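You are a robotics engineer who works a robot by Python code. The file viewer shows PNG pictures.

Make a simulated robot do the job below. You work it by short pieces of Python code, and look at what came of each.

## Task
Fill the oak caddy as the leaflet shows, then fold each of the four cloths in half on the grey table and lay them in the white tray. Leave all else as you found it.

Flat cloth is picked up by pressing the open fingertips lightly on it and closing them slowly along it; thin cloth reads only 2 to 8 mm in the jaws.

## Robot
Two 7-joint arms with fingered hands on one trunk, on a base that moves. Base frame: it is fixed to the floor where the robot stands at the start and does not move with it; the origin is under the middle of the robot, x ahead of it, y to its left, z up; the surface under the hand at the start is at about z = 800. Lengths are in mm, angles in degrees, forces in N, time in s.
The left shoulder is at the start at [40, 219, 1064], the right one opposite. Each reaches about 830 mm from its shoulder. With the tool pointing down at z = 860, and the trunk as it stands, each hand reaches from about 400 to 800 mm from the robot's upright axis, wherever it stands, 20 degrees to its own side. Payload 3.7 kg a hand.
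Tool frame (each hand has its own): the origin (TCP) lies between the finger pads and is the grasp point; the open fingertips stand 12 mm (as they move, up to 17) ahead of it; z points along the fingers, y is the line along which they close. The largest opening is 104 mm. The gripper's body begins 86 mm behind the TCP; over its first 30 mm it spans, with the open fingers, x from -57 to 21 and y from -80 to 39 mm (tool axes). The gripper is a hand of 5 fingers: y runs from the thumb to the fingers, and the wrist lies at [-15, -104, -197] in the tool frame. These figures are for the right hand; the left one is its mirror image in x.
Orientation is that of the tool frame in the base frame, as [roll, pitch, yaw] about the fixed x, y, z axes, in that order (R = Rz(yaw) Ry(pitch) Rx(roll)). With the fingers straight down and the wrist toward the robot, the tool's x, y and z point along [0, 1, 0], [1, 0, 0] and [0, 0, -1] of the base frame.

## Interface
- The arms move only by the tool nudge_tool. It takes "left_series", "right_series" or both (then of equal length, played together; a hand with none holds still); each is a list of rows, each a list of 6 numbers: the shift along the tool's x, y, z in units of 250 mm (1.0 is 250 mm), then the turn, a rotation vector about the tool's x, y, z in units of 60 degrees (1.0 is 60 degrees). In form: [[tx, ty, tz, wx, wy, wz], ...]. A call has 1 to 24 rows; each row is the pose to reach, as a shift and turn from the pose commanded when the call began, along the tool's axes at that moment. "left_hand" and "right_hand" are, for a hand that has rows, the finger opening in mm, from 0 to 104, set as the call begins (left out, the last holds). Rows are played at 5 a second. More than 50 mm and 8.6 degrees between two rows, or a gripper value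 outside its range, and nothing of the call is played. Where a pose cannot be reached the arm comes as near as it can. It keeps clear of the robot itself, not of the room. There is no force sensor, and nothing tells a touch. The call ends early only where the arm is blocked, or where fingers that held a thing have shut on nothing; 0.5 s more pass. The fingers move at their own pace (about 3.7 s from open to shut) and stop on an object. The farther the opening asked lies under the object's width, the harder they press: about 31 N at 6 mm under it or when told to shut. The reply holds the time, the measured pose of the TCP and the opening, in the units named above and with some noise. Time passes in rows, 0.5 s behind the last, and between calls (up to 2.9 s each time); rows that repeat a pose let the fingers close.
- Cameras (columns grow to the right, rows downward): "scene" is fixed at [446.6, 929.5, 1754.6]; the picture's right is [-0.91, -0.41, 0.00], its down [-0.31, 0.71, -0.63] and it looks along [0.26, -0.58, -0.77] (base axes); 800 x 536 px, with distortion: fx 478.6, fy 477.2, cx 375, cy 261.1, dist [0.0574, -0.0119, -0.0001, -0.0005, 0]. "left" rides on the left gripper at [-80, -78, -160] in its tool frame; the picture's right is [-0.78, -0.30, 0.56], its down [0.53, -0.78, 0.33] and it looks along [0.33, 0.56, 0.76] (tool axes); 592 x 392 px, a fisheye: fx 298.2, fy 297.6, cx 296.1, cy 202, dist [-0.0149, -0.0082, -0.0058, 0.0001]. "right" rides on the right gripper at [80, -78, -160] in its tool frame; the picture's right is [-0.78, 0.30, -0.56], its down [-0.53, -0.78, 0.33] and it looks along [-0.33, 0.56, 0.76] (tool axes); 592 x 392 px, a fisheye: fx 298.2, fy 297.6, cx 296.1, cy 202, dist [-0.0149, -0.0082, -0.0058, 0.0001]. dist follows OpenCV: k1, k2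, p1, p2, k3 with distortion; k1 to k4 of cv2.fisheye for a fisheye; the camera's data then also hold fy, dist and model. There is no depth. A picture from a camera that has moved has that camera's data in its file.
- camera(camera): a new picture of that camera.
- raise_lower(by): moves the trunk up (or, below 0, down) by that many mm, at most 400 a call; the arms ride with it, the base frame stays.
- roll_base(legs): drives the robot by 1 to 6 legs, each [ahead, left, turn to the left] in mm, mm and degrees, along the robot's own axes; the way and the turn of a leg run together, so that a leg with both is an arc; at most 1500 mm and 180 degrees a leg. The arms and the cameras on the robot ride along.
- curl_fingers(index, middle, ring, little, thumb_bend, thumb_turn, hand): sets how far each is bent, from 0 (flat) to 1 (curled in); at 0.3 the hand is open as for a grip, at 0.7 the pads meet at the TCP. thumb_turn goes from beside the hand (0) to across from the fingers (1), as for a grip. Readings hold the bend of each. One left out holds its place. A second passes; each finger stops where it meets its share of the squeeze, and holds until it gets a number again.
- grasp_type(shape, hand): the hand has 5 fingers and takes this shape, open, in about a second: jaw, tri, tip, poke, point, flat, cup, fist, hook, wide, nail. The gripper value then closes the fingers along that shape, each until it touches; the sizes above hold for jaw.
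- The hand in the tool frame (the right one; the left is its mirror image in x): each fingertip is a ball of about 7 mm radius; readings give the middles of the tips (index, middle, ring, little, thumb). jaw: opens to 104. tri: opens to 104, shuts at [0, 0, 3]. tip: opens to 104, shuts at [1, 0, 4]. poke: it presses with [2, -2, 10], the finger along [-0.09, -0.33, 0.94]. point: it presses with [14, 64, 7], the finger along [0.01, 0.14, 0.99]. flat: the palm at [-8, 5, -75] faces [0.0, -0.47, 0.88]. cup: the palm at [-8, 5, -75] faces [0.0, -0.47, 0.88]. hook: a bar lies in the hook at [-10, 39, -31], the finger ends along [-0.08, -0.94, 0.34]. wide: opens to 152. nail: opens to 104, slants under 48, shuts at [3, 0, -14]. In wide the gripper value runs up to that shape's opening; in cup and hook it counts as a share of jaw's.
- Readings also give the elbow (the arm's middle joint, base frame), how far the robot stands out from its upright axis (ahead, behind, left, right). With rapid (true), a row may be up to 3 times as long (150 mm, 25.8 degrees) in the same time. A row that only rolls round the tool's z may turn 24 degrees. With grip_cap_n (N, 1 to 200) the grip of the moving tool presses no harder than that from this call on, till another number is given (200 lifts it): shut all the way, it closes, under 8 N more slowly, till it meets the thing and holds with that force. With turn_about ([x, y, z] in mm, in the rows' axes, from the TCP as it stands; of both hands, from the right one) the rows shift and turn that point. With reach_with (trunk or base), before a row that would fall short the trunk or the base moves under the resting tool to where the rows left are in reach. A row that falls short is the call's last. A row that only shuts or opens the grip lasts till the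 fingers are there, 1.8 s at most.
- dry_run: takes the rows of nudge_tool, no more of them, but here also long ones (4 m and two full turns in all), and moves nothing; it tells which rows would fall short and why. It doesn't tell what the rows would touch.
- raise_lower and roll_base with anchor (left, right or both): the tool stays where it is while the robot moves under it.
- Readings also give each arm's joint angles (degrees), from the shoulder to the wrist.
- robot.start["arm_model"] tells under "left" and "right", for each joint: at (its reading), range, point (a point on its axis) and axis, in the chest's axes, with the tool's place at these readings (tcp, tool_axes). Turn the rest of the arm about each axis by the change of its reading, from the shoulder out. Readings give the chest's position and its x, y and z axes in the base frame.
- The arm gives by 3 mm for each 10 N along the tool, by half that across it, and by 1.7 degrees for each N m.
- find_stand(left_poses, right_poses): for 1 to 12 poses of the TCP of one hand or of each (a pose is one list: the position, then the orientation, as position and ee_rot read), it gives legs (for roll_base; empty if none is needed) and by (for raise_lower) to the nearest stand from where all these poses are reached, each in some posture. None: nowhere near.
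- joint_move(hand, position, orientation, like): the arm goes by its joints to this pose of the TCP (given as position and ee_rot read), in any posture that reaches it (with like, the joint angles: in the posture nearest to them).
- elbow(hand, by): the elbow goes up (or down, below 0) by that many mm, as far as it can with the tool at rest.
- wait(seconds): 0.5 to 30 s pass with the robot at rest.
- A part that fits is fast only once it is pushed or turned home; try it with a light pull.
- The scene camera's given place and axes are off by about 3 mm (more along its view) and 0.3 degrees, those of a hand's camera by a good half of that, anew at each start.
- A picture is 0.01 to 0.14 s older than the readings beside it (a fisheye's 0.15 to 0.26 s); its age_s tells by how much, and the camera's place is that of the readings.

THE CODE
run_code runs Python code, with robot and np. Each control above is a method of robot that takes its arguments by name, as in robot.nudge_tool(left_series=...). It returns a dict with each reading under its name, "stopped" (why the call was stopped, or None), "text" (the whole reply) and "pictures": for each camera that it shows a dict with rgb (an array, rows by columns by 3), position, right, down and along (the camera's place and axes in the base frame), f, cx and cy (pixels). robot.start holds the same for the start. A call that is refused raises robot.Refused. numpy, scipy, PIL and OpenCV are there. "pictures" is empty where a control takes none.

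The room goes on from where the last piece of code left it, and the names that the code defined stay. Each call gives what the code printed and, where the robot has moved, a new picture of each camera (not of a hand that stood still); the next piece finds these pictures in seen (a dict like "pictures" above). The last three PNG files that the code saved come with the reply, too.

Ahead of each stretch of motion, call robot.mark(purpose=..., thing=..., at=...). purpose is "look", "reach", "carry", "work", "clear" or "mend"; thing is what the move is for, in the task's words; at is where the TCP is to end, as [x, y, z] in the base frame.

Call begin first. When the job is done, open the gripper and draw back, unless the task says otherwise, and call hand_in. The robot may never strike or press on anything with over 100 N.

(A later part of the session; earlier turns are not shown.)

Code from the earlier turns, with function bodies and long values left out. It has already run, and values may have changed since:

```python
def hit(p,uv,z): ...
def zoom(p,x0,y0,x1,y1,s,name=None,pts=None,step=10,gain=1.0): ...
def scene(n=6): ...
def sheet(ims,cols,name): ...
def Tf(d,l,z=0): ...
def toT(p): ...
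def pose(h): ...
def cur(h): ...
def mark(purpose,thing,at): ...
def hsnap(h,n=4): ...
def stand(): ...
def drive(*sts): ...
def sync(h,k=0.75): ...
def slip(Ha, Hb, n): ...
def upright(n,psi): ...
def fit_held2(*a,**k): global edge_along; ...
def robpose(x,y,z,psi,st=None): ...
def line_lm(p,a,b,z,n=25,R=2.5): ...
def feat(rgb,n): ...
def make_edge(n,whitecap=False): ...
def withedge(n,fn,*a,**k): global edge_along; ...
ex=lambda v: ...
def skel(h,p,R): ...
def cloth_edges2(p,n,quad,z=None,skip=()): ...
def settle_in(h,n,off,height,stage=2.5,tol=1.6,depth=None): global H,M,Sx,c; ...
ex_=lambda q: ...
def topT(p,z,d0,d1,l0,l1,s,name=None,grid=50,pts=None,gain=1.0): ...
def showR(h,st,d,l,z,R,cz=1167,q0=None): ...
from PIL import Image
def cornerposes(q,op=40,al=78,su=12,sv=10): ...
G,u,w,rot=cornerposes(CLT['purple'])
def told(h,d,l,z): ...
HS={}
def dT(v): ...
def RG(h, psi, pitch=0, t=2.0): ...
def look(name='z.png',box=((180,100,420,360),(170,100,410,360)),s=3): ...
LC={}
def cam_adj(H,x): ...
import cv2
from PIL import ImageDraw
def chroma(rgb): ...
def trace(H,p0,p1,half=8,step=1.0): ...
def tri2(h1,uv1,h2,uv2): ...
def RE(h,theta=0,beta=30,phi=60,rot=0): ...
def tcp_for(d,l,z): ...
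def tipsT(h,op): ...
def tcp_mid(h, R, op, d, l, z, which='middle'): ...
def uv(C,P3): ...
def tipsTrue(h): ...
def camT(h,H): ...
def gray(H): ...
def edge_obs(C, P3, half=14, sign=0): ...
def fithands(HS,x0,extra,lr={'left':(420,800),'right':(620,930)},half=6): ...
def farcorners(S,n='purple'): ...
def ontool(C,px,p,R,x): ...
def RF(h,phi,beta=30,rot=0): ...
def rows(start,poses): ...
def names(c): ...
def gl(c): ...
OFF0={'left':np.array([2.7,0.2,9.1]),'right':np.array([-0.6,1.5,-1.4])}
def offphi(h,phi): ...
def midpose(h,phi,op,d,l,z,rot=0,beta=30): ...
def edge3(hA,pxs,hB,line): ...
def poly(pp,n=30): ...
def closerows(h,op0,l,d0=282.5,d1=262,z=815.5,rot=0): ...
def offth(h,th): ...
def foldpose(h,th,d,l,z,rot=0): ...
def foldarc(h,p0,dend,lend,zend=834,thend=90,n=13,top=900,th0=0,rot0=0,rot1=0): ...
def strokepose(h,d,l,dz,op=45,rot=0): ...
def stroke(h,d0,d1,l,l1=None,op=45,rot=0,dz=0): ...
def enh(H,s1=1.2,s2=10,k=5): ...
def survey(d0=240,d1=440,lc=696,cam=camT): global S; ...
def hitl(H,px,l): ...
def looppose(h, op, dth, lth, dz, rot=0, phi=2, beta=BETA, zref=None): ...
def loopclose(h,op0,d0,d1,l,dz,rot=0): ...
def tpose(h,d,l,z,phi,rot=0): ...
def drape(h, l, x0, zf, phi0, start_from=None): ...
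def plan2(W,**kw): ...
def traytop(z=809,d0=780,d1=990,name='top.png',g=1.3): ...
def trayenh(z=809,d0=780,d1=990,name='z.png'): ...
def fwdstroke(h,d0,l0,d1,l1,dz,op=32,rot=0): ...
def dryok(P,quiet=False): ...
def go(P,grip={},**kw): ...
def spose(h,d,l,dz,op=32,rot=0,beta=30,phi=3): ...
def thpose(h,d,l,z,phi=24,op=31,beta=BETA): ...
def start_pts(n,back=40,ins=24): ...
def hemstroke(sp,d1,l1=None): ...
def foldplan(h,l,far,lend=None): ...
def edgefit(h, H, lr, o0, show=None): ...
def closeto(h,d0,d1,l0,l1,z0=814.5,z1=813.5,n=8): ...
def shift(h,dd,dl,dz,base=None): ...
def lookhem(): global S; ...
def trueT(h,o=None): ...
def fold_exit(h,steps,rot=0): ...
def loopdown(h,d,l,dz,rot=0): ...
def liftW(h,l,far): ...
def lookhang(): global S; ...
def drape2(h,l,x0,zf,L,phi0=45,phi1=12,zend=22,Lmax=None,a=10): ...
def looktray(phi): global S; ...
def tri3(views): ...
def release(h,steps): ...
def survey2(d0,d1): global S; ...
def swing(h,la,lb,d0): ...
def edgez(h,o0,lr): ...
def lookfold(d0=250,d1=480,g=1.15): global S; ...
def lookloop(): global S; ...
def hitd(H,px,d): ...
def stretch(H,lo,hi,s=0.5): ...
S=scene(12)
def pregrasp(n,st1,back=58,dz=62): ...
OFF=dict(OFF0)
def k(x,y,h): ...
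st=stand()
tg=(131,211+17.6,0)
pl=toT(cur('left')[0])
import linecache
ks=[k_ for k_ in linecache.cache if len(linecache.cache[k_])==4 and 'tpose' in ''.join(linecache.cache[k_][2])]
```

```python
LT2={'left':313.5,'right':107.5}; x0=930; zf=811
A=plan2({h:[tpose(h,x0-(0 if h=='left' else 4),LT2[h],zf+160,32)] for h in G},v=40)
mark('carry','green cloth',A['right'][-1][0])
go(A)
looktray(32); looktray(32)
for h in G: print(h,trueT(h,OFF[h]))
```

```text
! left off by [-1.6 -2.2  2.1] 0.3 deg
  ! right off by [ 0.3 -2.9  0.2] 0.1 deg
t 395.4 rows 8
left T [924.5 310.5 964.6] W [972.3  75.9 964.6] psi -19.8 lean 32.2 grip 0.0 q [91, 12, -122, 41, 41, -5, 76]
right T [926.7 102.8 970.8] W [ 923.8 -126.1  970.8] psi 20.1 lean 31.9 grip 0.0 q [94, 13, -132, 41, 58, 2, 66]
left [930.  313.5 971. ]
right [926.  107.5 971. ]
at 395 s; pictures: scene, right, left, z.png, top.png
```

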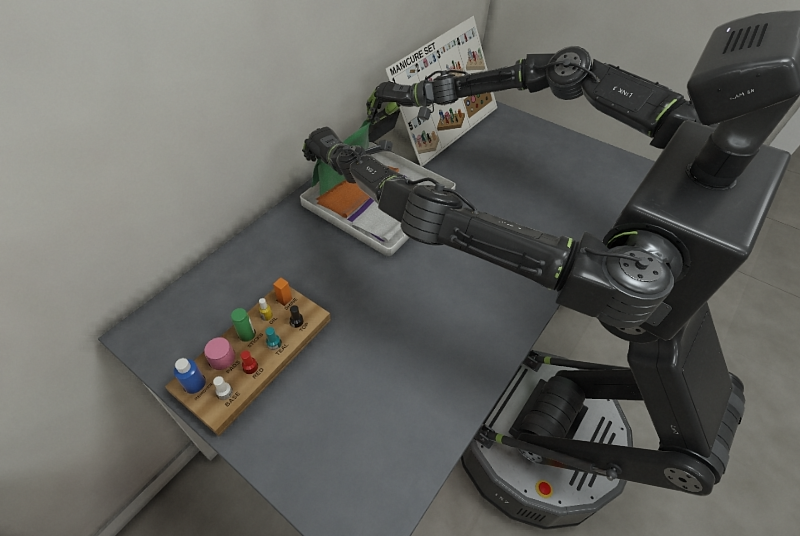

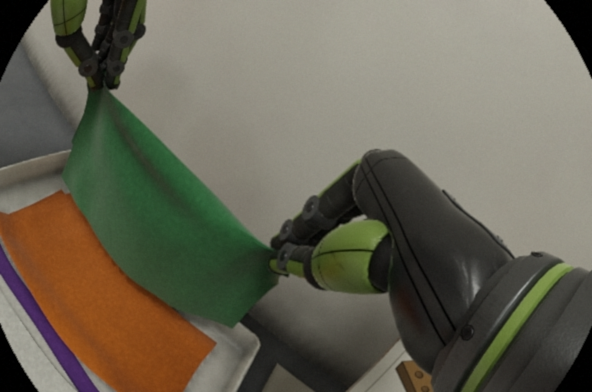

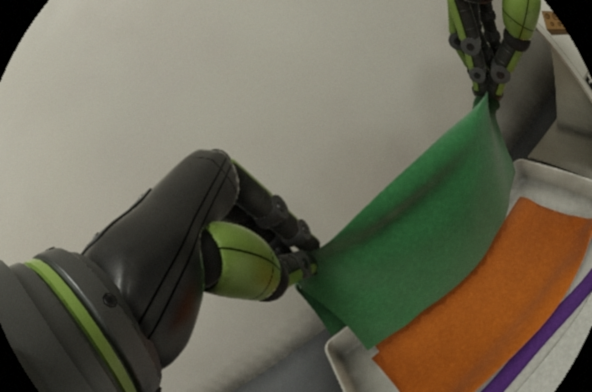

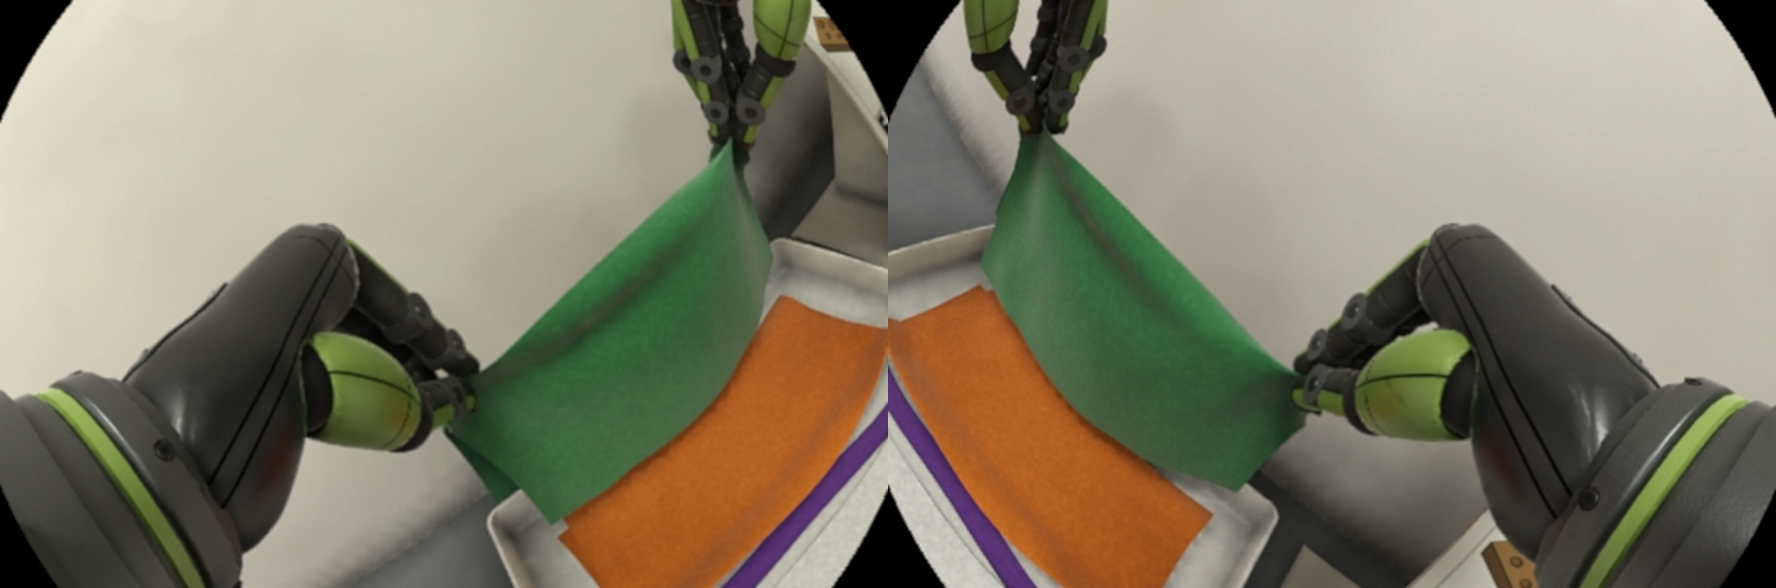

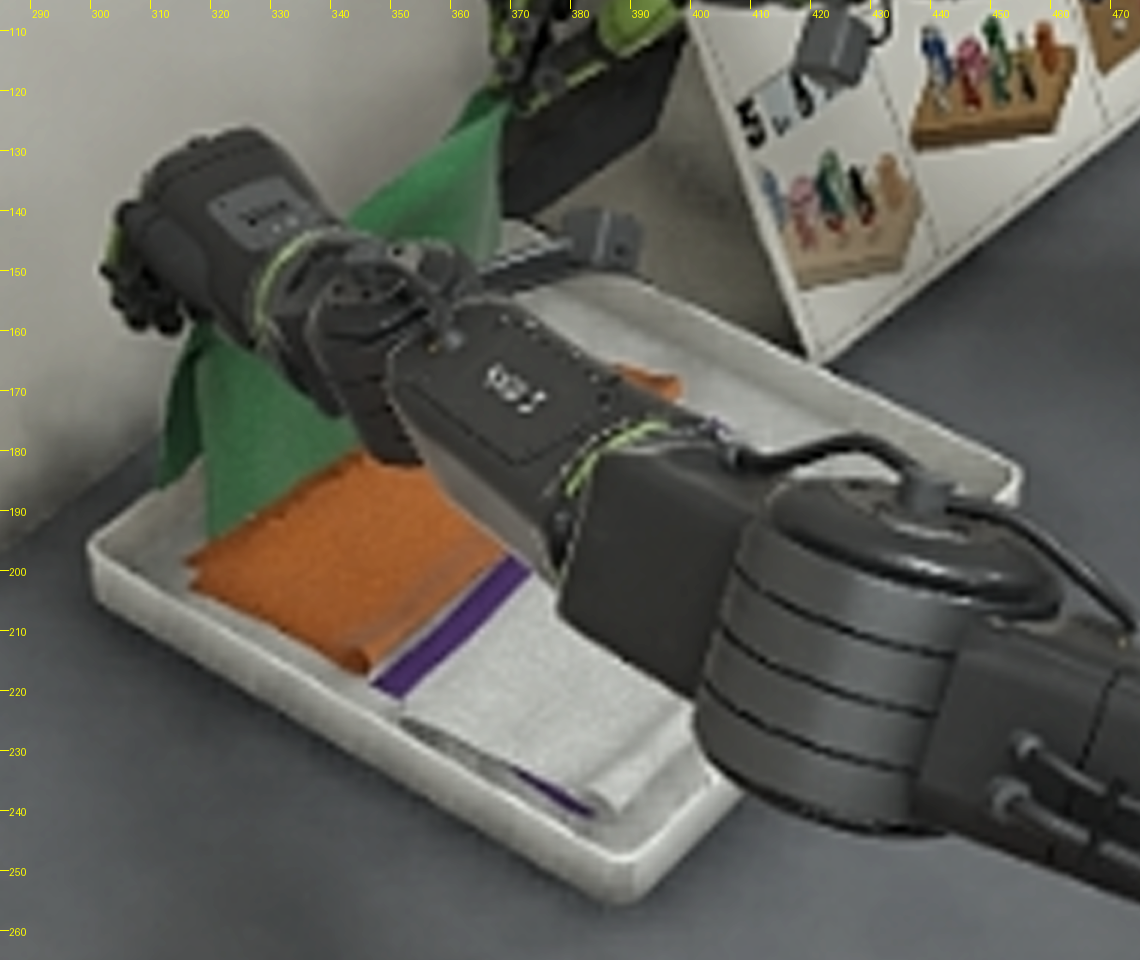

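```python
print('bottom L',tri3([(LC['left'],k(555,524,'left')),(LC['right'],k(982,263,'right'))]))
print('top L',tri3([(LC['left'],k(498,503,'left')),(LC['right'],k(994,214,'right')),(S,(311.5,186))]))
print('bottom R',tri3([(LC['left'],k(771,252,'left')),(LC['right'],k(1238,491,'right'))]))
# hem middle by ray to several heights
for uv_ in ((640,460),(700,412),(730,375),(755,335)):
    print('L',uv_,[np.round(toT(hit(LC['left'],k(*uv_,'left'),z))).tolist() for z in (835,845)])
for uv_ in ((1020,335),(1055,388),(1085,420),(1140,458)):
    print('R',uv_,[np.round(toT(hit(LC['right'],k(*uv_,'right'),z))).tolist() for z in (835,845)])
for h in G: print(h,toT(pose(h)[0])+OFF[h])
```

```text
bottom L (array([940.8, 331.4, 839.8]), [0.1, 0.1])
top L (array([949.2, 344.9, 874.9]), [4.0, 1.7, 2.9])
bottom R (array([960. ,  88.1, 851.8]), [0.8, 0.8])
L (640, 460) [[939.0, 265.0, 835.0], [931.0, 266.0, 845.0]]
L (700, 412) [[931.0, 217.0, 835.0], [924.0, 220.0, 845.0]]
L (730, 375) [[933.0, 184.0, 835.0], [926.0, 189.0, 845.0]]
L (755, 335) [[939.0, 149.0, 835.0], [931.0, 155.0, 845.0]]
R (1020, 335) [[933.0, 264.0, 835.0], [926.0, 258.0, 845.0]]
R (1055, 388) [[928.0, 218.0, 835.0], [920.0, 214.0, 845.0]]
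R (1085, 420) [[928.0, 190.0, 835.0], [921.0, 187.0, 845.0]]
R (1140, 458) [[938.0, 149.0, 835.0], [931.0, 148.0, 845.0]]
left [929.  311.  973.1]
right [926.9 104.8 971.2]
at 395 s; pictures: none, as the robot has not moved
```

```python
for h in G: sync(h)
DL=((929,152,32),(925,140,31),(919,128,30),(914,117,29),(911,106,27),(909,95,25),(901,82,23),(886,68,21),(868,55,18),(852,44,15),(843,38,13),(840,35,12))
P={h:[tpose(h,d-(0 if h=='left' else 2*(i<2)),LT2[h],zf+z,ph) for i,(d,z,ph) in enumerate(DL)] for h in G}
mark('carry','green cloth',P['right'][-1][0])
go(P)
looktray(12)
traytop(815,770,980,'t2.png',g=1.2)
```

```text
t 398.6 rows 12
left T [835.7 313.6 839.4] W [886.9 100.6 839.4] psi -20.0 lean 11.9 grip 0.0 q [93, 7, -146, 52, 71, -7, 68]
right T [841.2 105.9 847.1] W [ 841.7 -102.2  847.1] psi 19.8 lean 12.2 grip 0.0 q [92, 13, -140, 52, 91, -7, 41]
at 399 s; pictures: scene, right, left, z.png, top.png, t2.png
```

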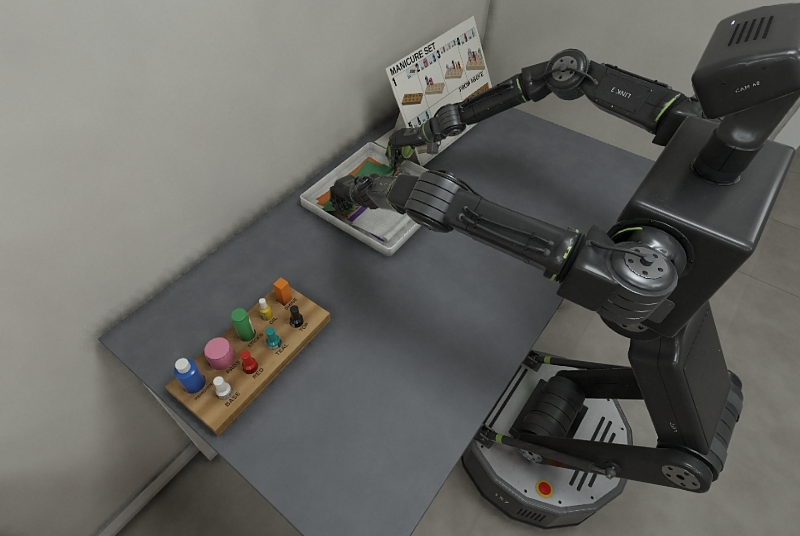

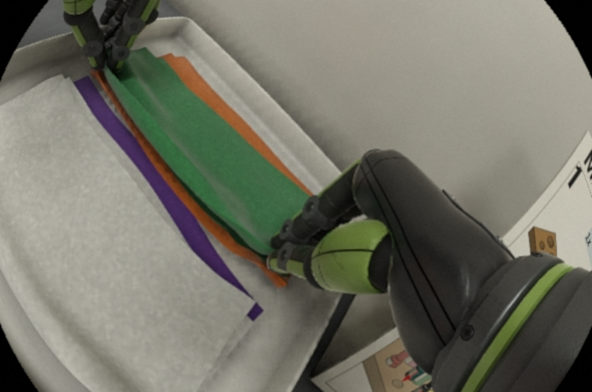

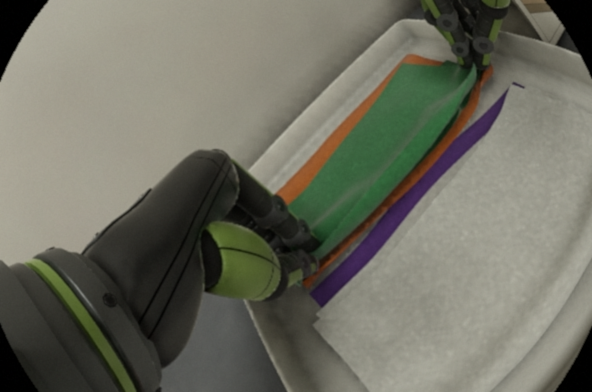

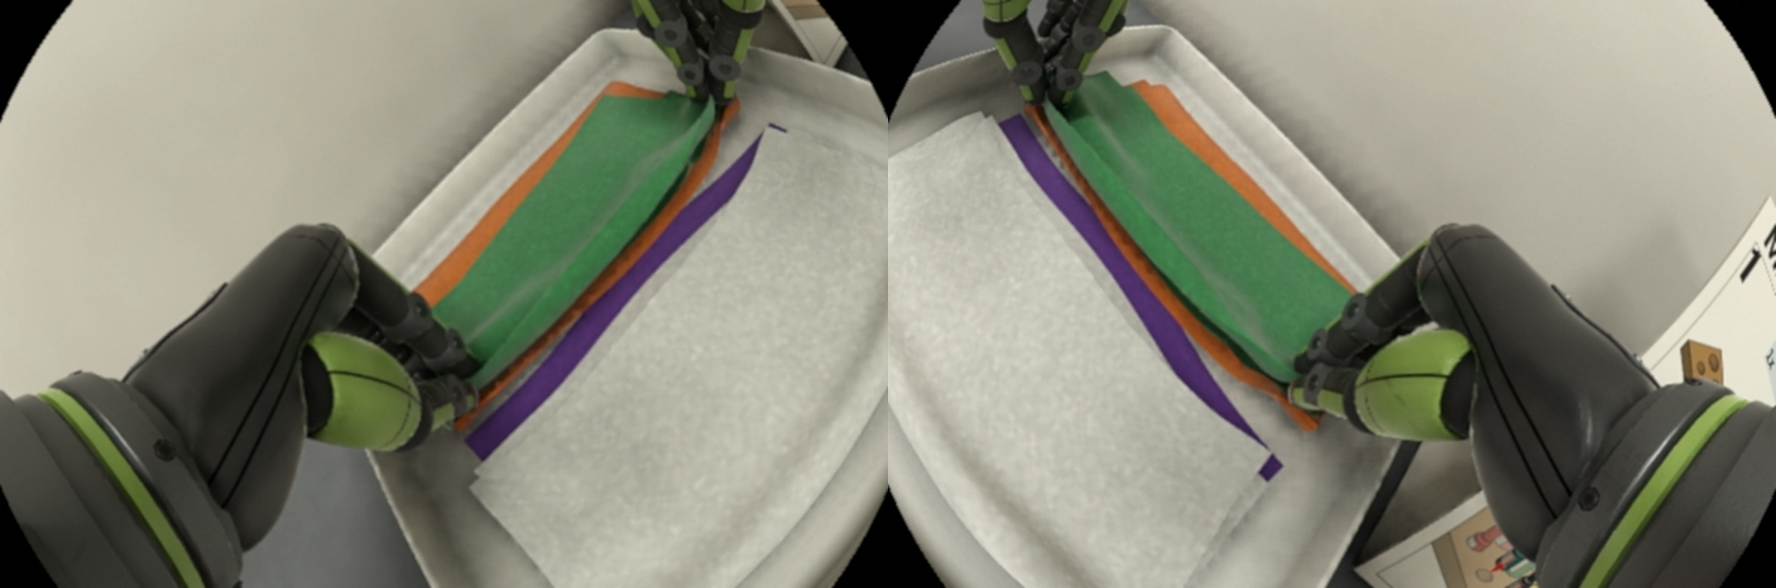

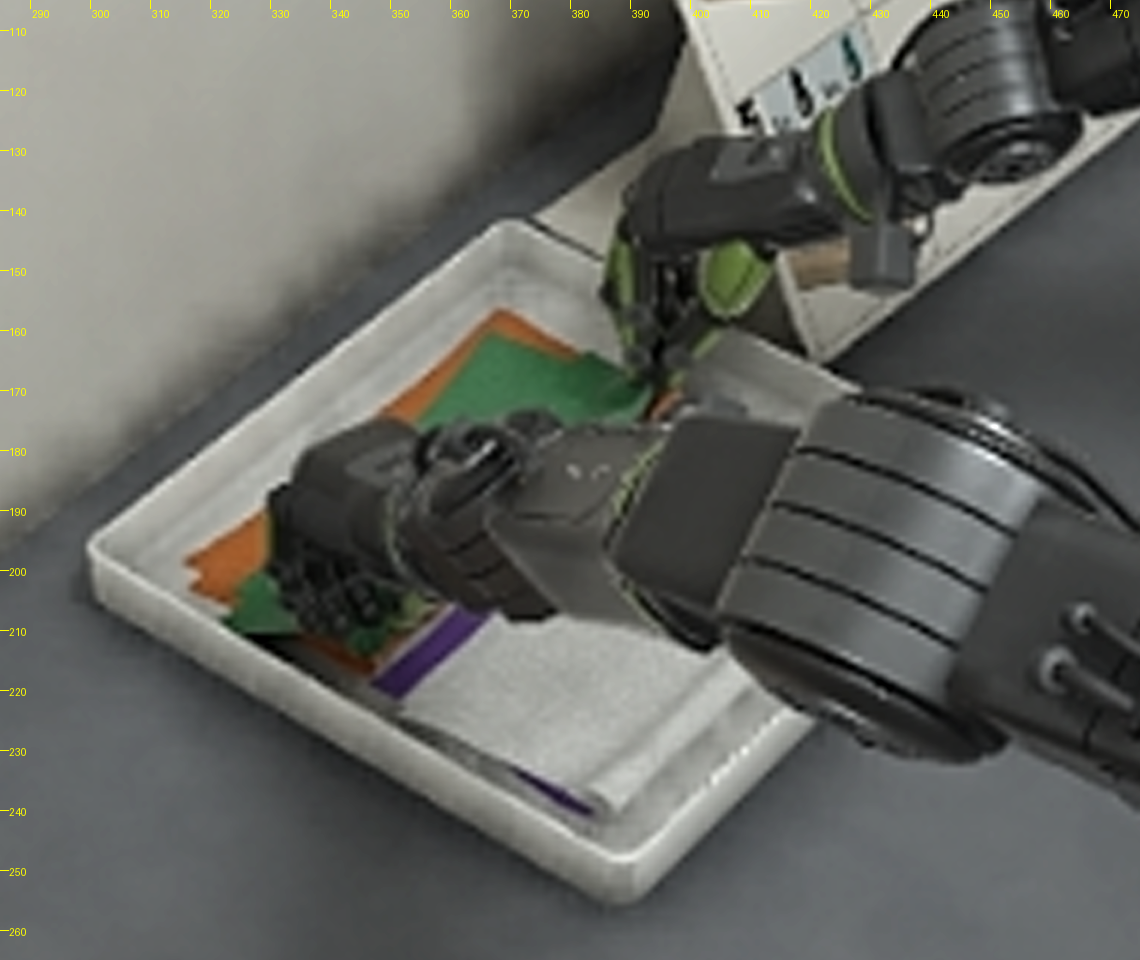

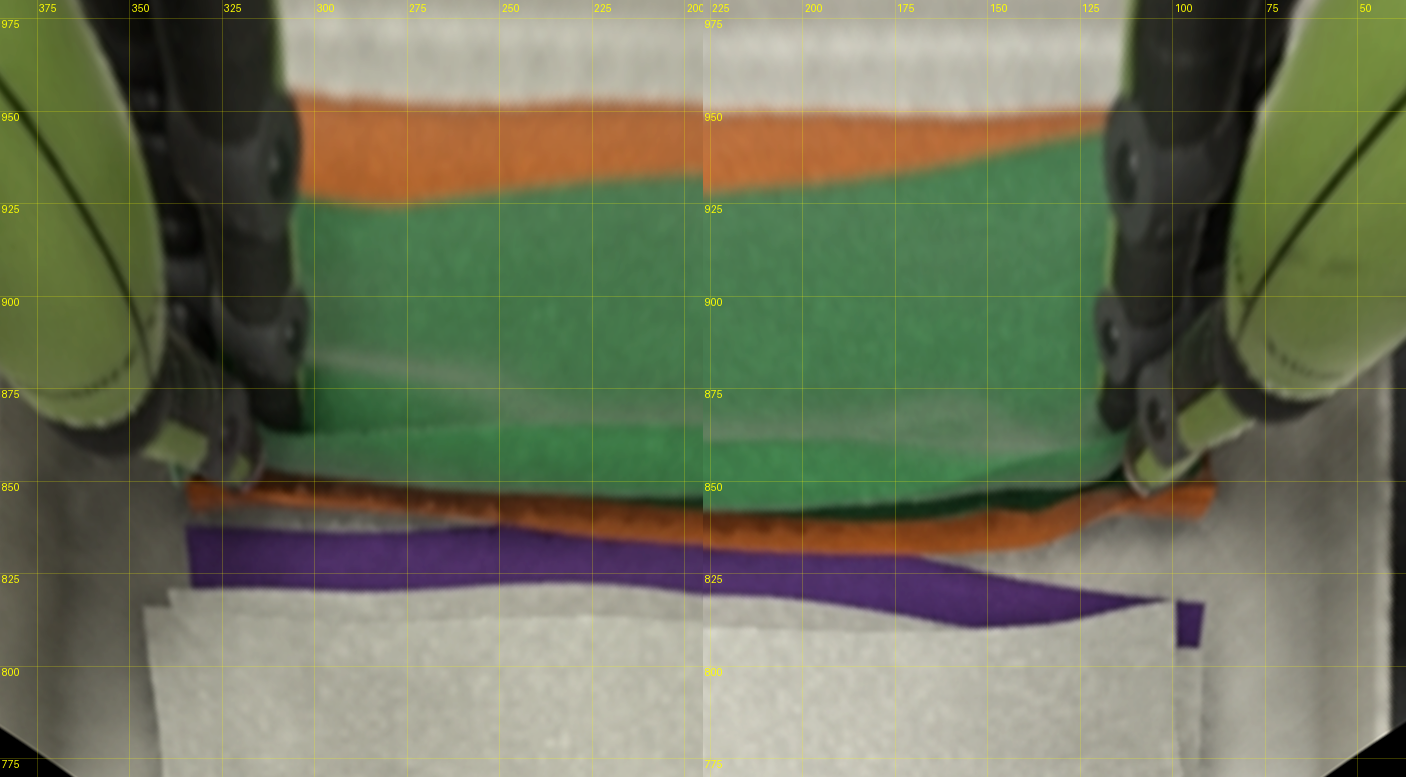

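```python
def en(H,x0,y0,x1,y1,s):
    I=zoom(H,x0,y0,x1,y1,s,step=0); a=np.array(I).astype(float); g=a[...,1]
    lo,hi=np.percentile(g,8),np.percentile(g,70)
    return I
sheet([zoom(HS['left'],370,30,500,130,6,gain=1.7),zoom(HS['right'],70,20,200,120,6,gain=1.7)],2,'z.png')
sheet([zoom(S,310,185,360,225,14,gain=1.7),zoom(S,355,145,405,185,14,gain=1.7)],2,'top.png')
def topE(H,z,d0,d1,l0,l1,s):
    I=topT(H,z,d0,d1,l0,l1,s,None,grid=0); a=np.array(I).astype(float); g=cv2.GaussianBlur(a[...,1],(0,0),1.5)
    m=(a[...,1]>a[...,0]*1.2); lo,hi=np.percentile(g[m],10),np.percentile(g[m],99)
    o=np.clip((g-lo)/(hi-lo),0,1)*255; J=Image.fromarray(np.dstack([o,o,o]).astype(np.uint8)); Dr=ImageDraw.Draw(J)
    for x in range(int(np.ceil(d0/25))*25,int(d1)+1,25): Dr.text((2,(d1-x)*s),str(x),fill=(255,0,0))
    for y in range(int(np.ceil(l0/25))*25,int(l1)+1,25): Dr.text(((l1-y)*s+2,2),str(y),fill=(255,0,0))
    return J
sheet([topE(LC['left'],815,830,970,60,360,4),topE(LC['right'],815,830,970,60,360,4)],1,'t2.png')
```

```text
at 399 s; pictures: z.png, top.png, t2.png
```

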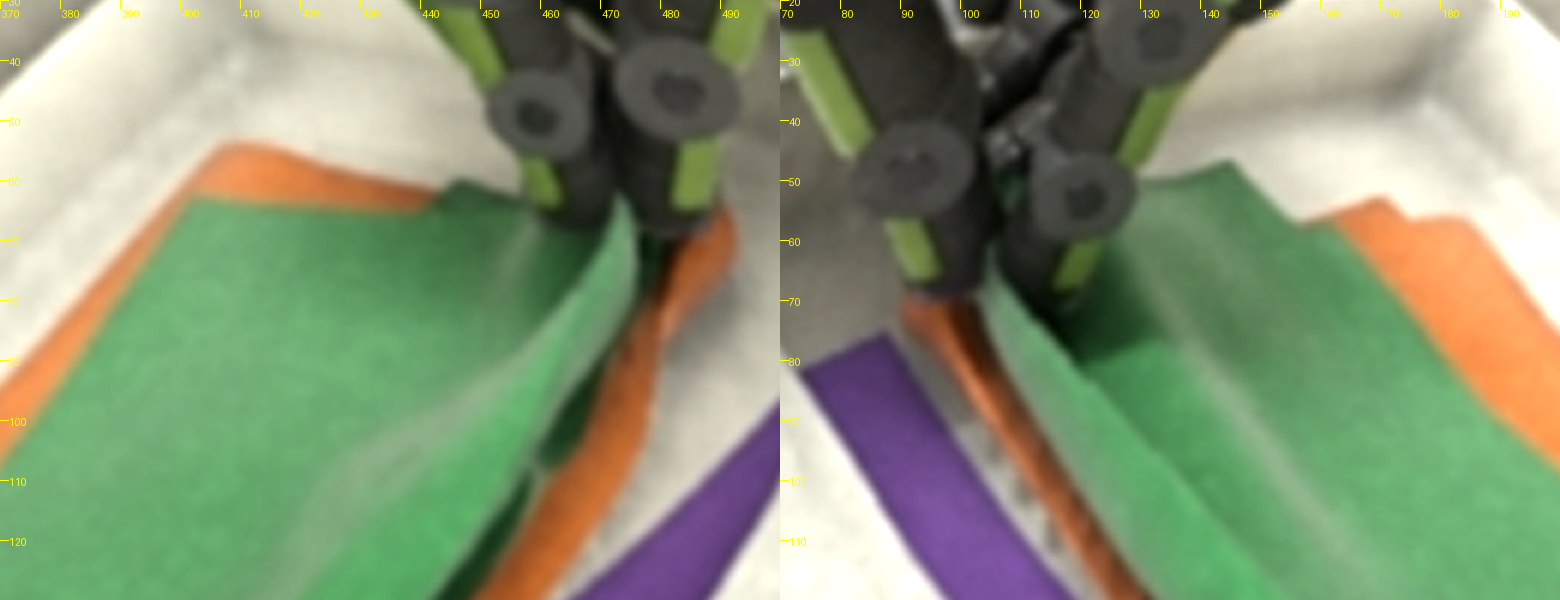

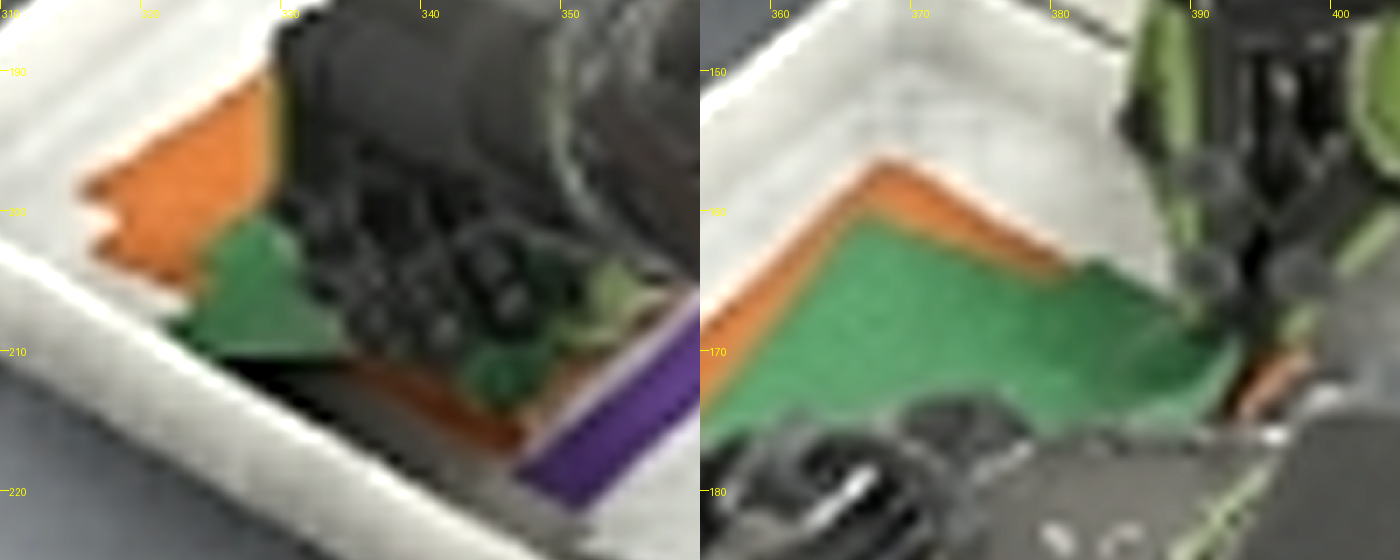

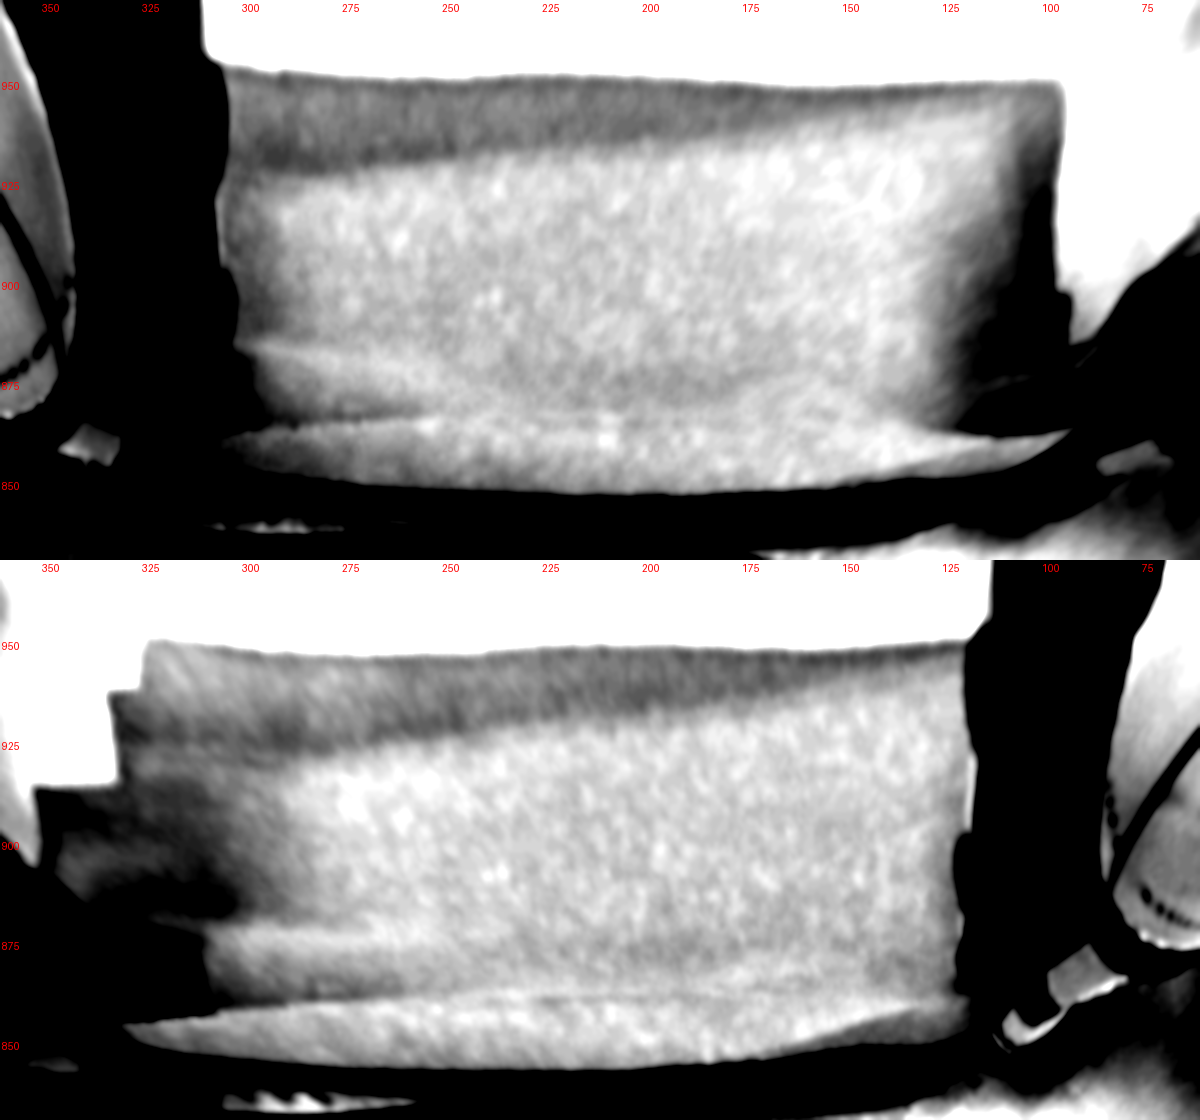

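```python
for h in G: sync(h)
W={h:[tpose(h,858,LT2[h],875,14),tpose(h,885,LT2[h],930,18),tpose(h,870,LT2[h],985,18),tpose(h,745,LT2[h],992,18)] for h in G}
P=plan2(W,v=36,rnd=35)
print([np.round(toT(p)+OFF0['right']).astype(int).tolist() for p,R in P['right']])
mark('mend','green cloth',P['right'][-1][0])
go(P)
looktray(18); looktray(18)
```

```text
[[849, 107, 860], [865, 107, 890], [878, 107, 923], [877, 107, 957], [854, 107, 982], [820, 107, 987], [785, 107, 989], [755, 107, 990], [745, 107, 991]]
  ! right off by [-2.6  0.8 -0.1] 0.1 deg
t 401.7 rows 9
left T [741.1 313.4 983.6] W [795.1 123.4 983.6] psi -20.0 lean 17.8 grip 0.0 q [103, 35, -116, 98, 42, -38, 76]
right T [742.4 105.8 992.3] W [745.8 -78.2 992.3] psi 20.0 lean 17.9 grip 0.0 q [104, 40, -116, 98, 45, -35, 70]
at 402 s; pictures: scene, right, left, z.png, top.png
```

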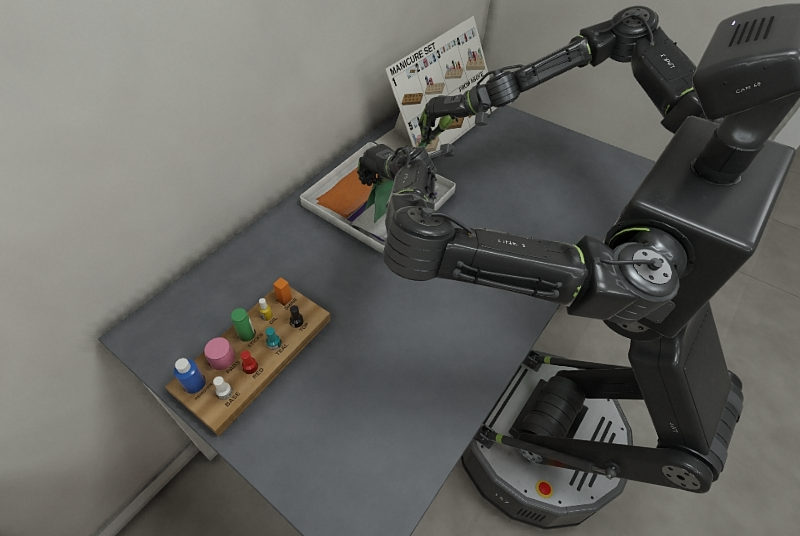

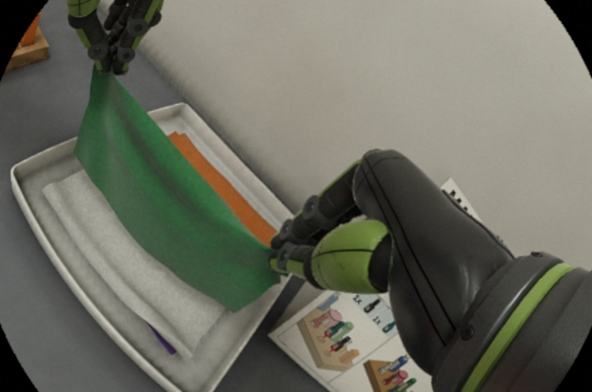

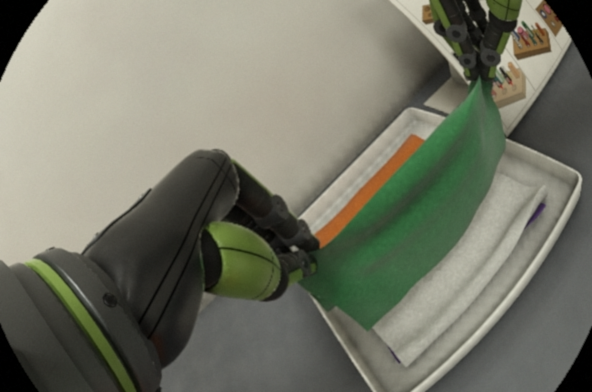

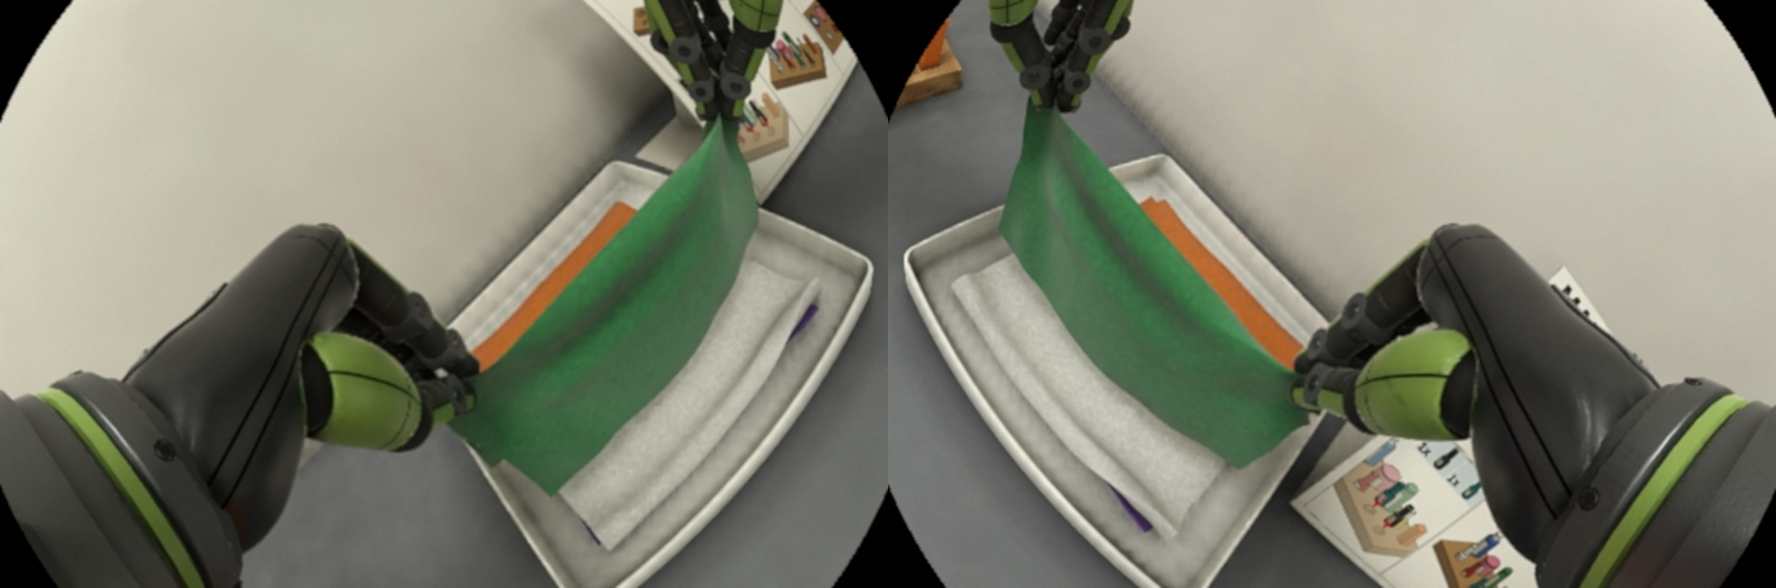

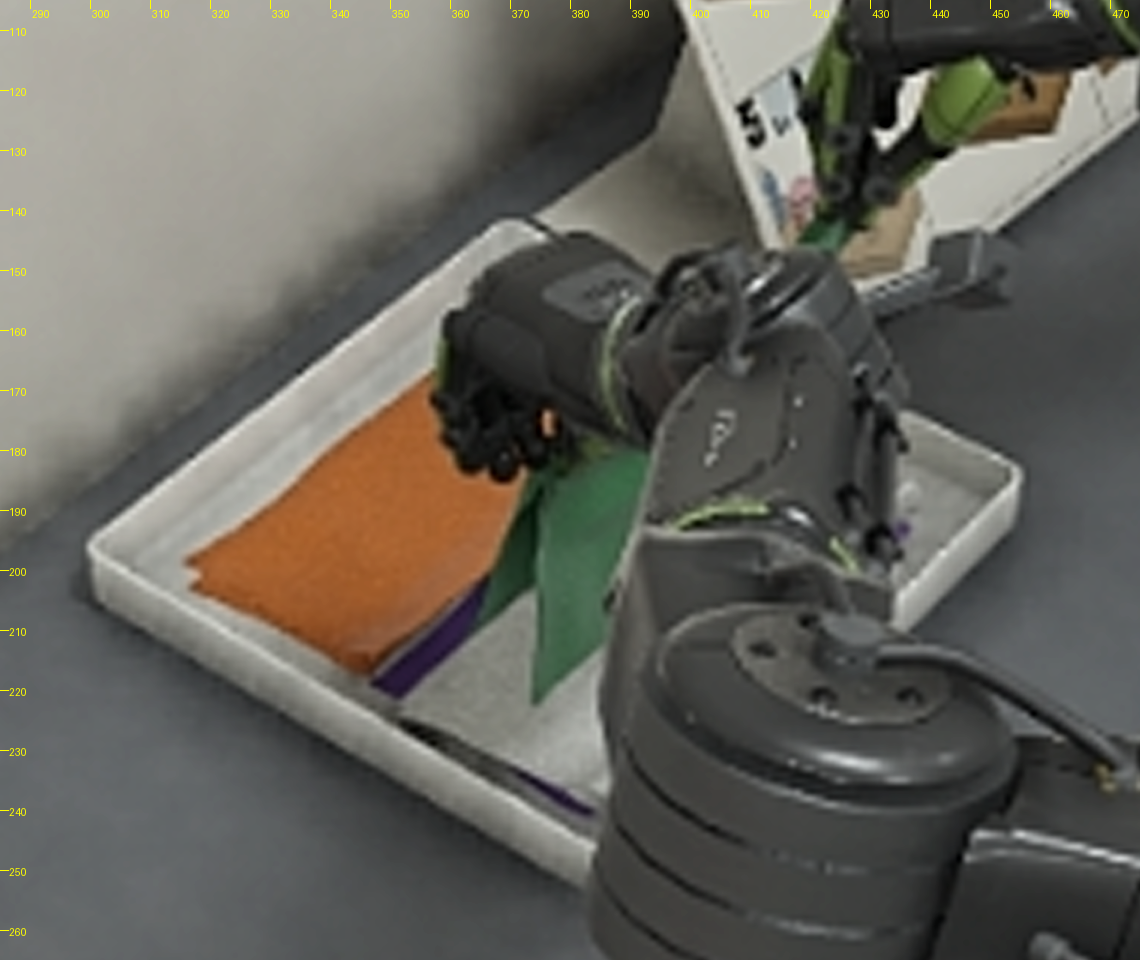

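```python
Hs={h:hsnap(h,10) for h in G}
def strg(H,x0,y0,x1,y1,s):
    I=zoom(H,x0,y0,x1,y1,s,step=0); a=np.array(I).astype(float); m=(a[...,1]>a[...,0]*1.15)&(a[...,1]>a[...,2]*1.1)
    hi=np.percentile(a[...,1][m],99); return zoom(H,x0,y0,x1,y1,s,gain=235/hi)
sheet([strg(Hs['left'],430,60,540,210,6),strg(Hs['right'],170,220,310,330,6)],2,'z.png')
print('bottom L',tri3([(LC['left'],k(553,496,'left')),(LC['right'],k(998,230,'right')),(S,(374,222.5))]))
print('top L',tri3([(LC['left'],k(492,466,'left')),(S,(363.5,211))]))
print('corner R',tri3([(LC['left'],k(758,225,'left')),(LC['right'],k(1240,469,'right'))]))
for d in (725,735,745,755): print('notch at d',d,hitd(LC['right'],k(1308,424,'right'),d))
```

```text
bottom L (array([742.5, 334.8, 856.8]), [2.6, 1.6, 3.4])
top L (array([765.5, 347.5, 895.8]), [3.6, 3.6])
corner R (array([768.7,  85.4, 852. ]), [2.4, 2.4])
notch at d 725 [725.  101.4 985.7]
notch at d 735 [735.   98.2 975.1]
notch at d 745 [745.   95.1 964.4]
notch at d 755 [755.   92.  953.7]
at 402 s; pictures: z.png
```

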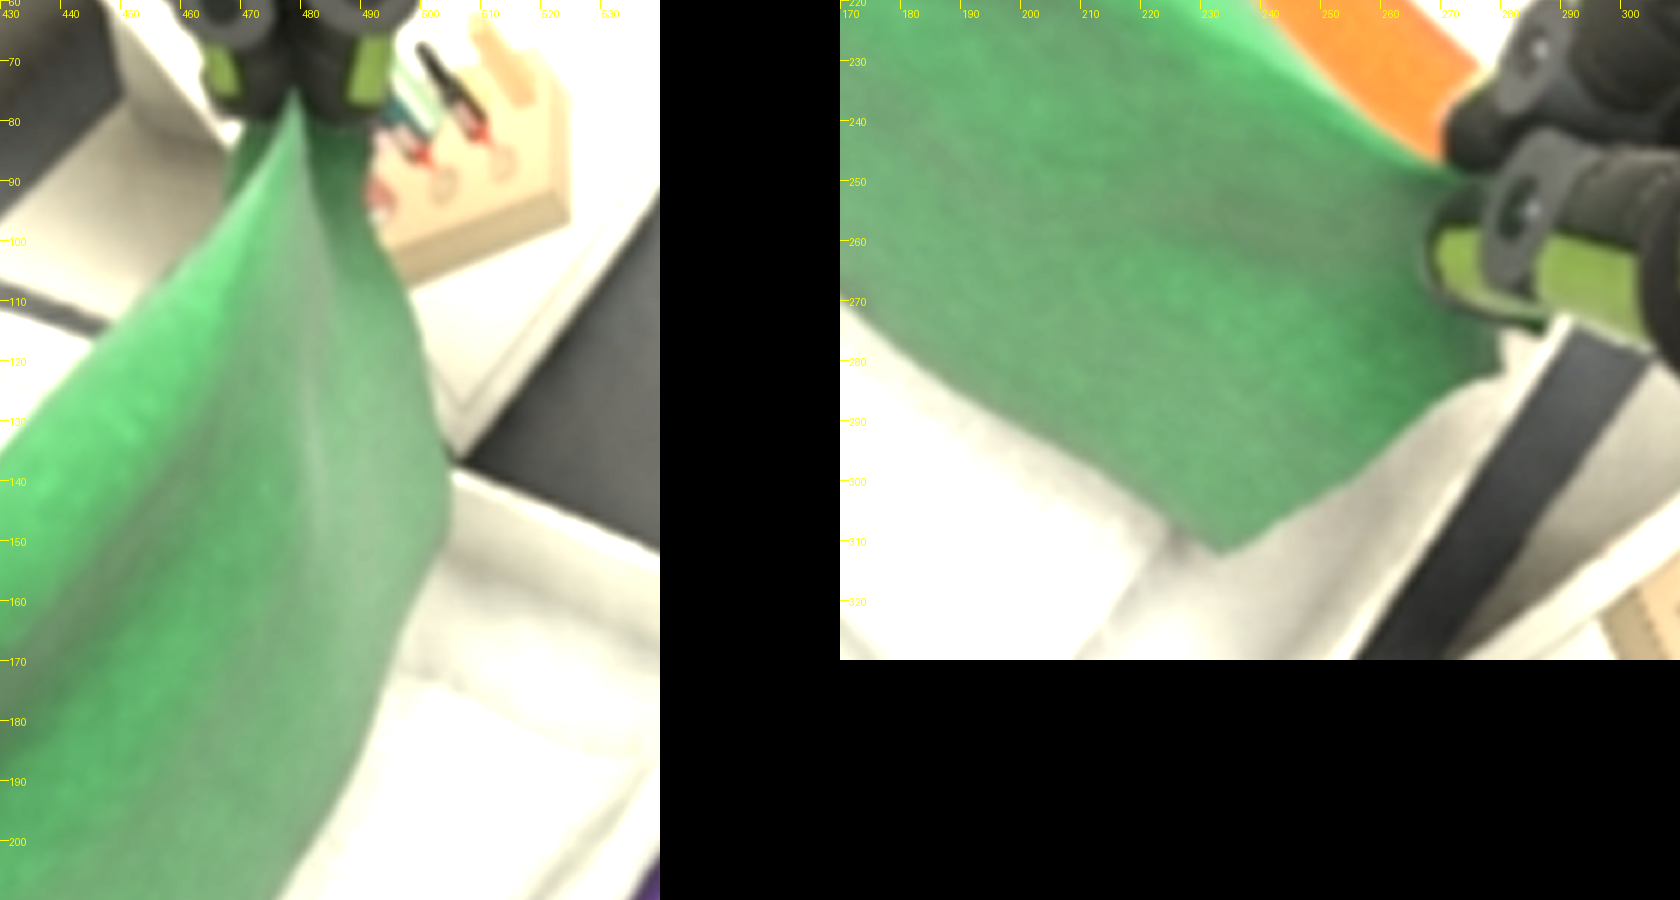

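```python
st=stand(); tg=(st[0]-135,st[1],0)
mark('mend','green cloth',Tf(520,107.5,828))
drive(tg)
a={h:toT(pose(h)[0])+offphi(h,18) for h in G}; print(a)
x1=606; zt=804; LT3={'left':round(a['left'][1],1),'right':round(a['left'][1]-206,1)}
DT=((0,176,20),(0,156,24),(-4,141,26),(-11,128,27),(-16,117,27),(-19,106,26),(-21,95,25),(-29,82,23),(-44,68,21),(-62,54,18),(-78,41,15),(-88,30,13),(-91,25,12))
P={h:[tpose(h,x1+d,LT3[h],zt+z,ph) for d,z,ph in DT] for h in G}
go(P)
def looktab(phi,d0=440,d1=660,z=806):
    global S
    S=scene(8)
    for h in G: OFF[h]=offphi(h,phi); hsnap(h,1); HS[h]=hsnap(h,8); LC[h]=camT(h,HS[h])
    topT(S,z,d0,d1,40,380,3.2,'top.png',grid=25,gain=1.4)
    sheet([zoom(HS['left'],370,10,520,130,5,gain=1.7),zoom(HS['right'],60,10,210,130,5,gain=1.7)],2,'z.png')
    sheet([topT(LC[h],z,d0+40,d1,50,380,3.5,None,grid=25,gain=1.4) for h in G],1,'t2.png')
looktab(12)
```

```text
t 404.3 stopped None stand [-11.8 233.6  -0.3] chest [50.0, 224.6, 1181.3]
left T [604.5 316.2 983.9] W [663.3 159.4 983.9] psi -19.8 lean 17.8 grip 0.0 q [103, 34, -116, 98, 42, -38, 76]
right T [605.7 109.  992.7] W [614.  -41.8 992.7] psi 20.2 lean 17.9 grip 0.0 q [104, 40, -116, 98, 45, -35, 70]
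{'left': array([608.2, 316.6, 991.5]), 'right': array([605.6, 110.8, 992.3])}
t 407.8 rows 13
left T [512.2 316.4 821.2] W [573.8 182.1 821.2] psi -20.1 lean 11.9 grip 0.0 q [81, 36, -115, 105, 16, -47, 90]
right T [516.  109.  829.9] W [527.  -20.  829.9] psi 20.1 lean 12.1 grip 0.0 q [81, 43, -113, 107, 17, -43, 85]
at 408 s; pictures: scene, right, left, top.png, z.png, t2.png
```

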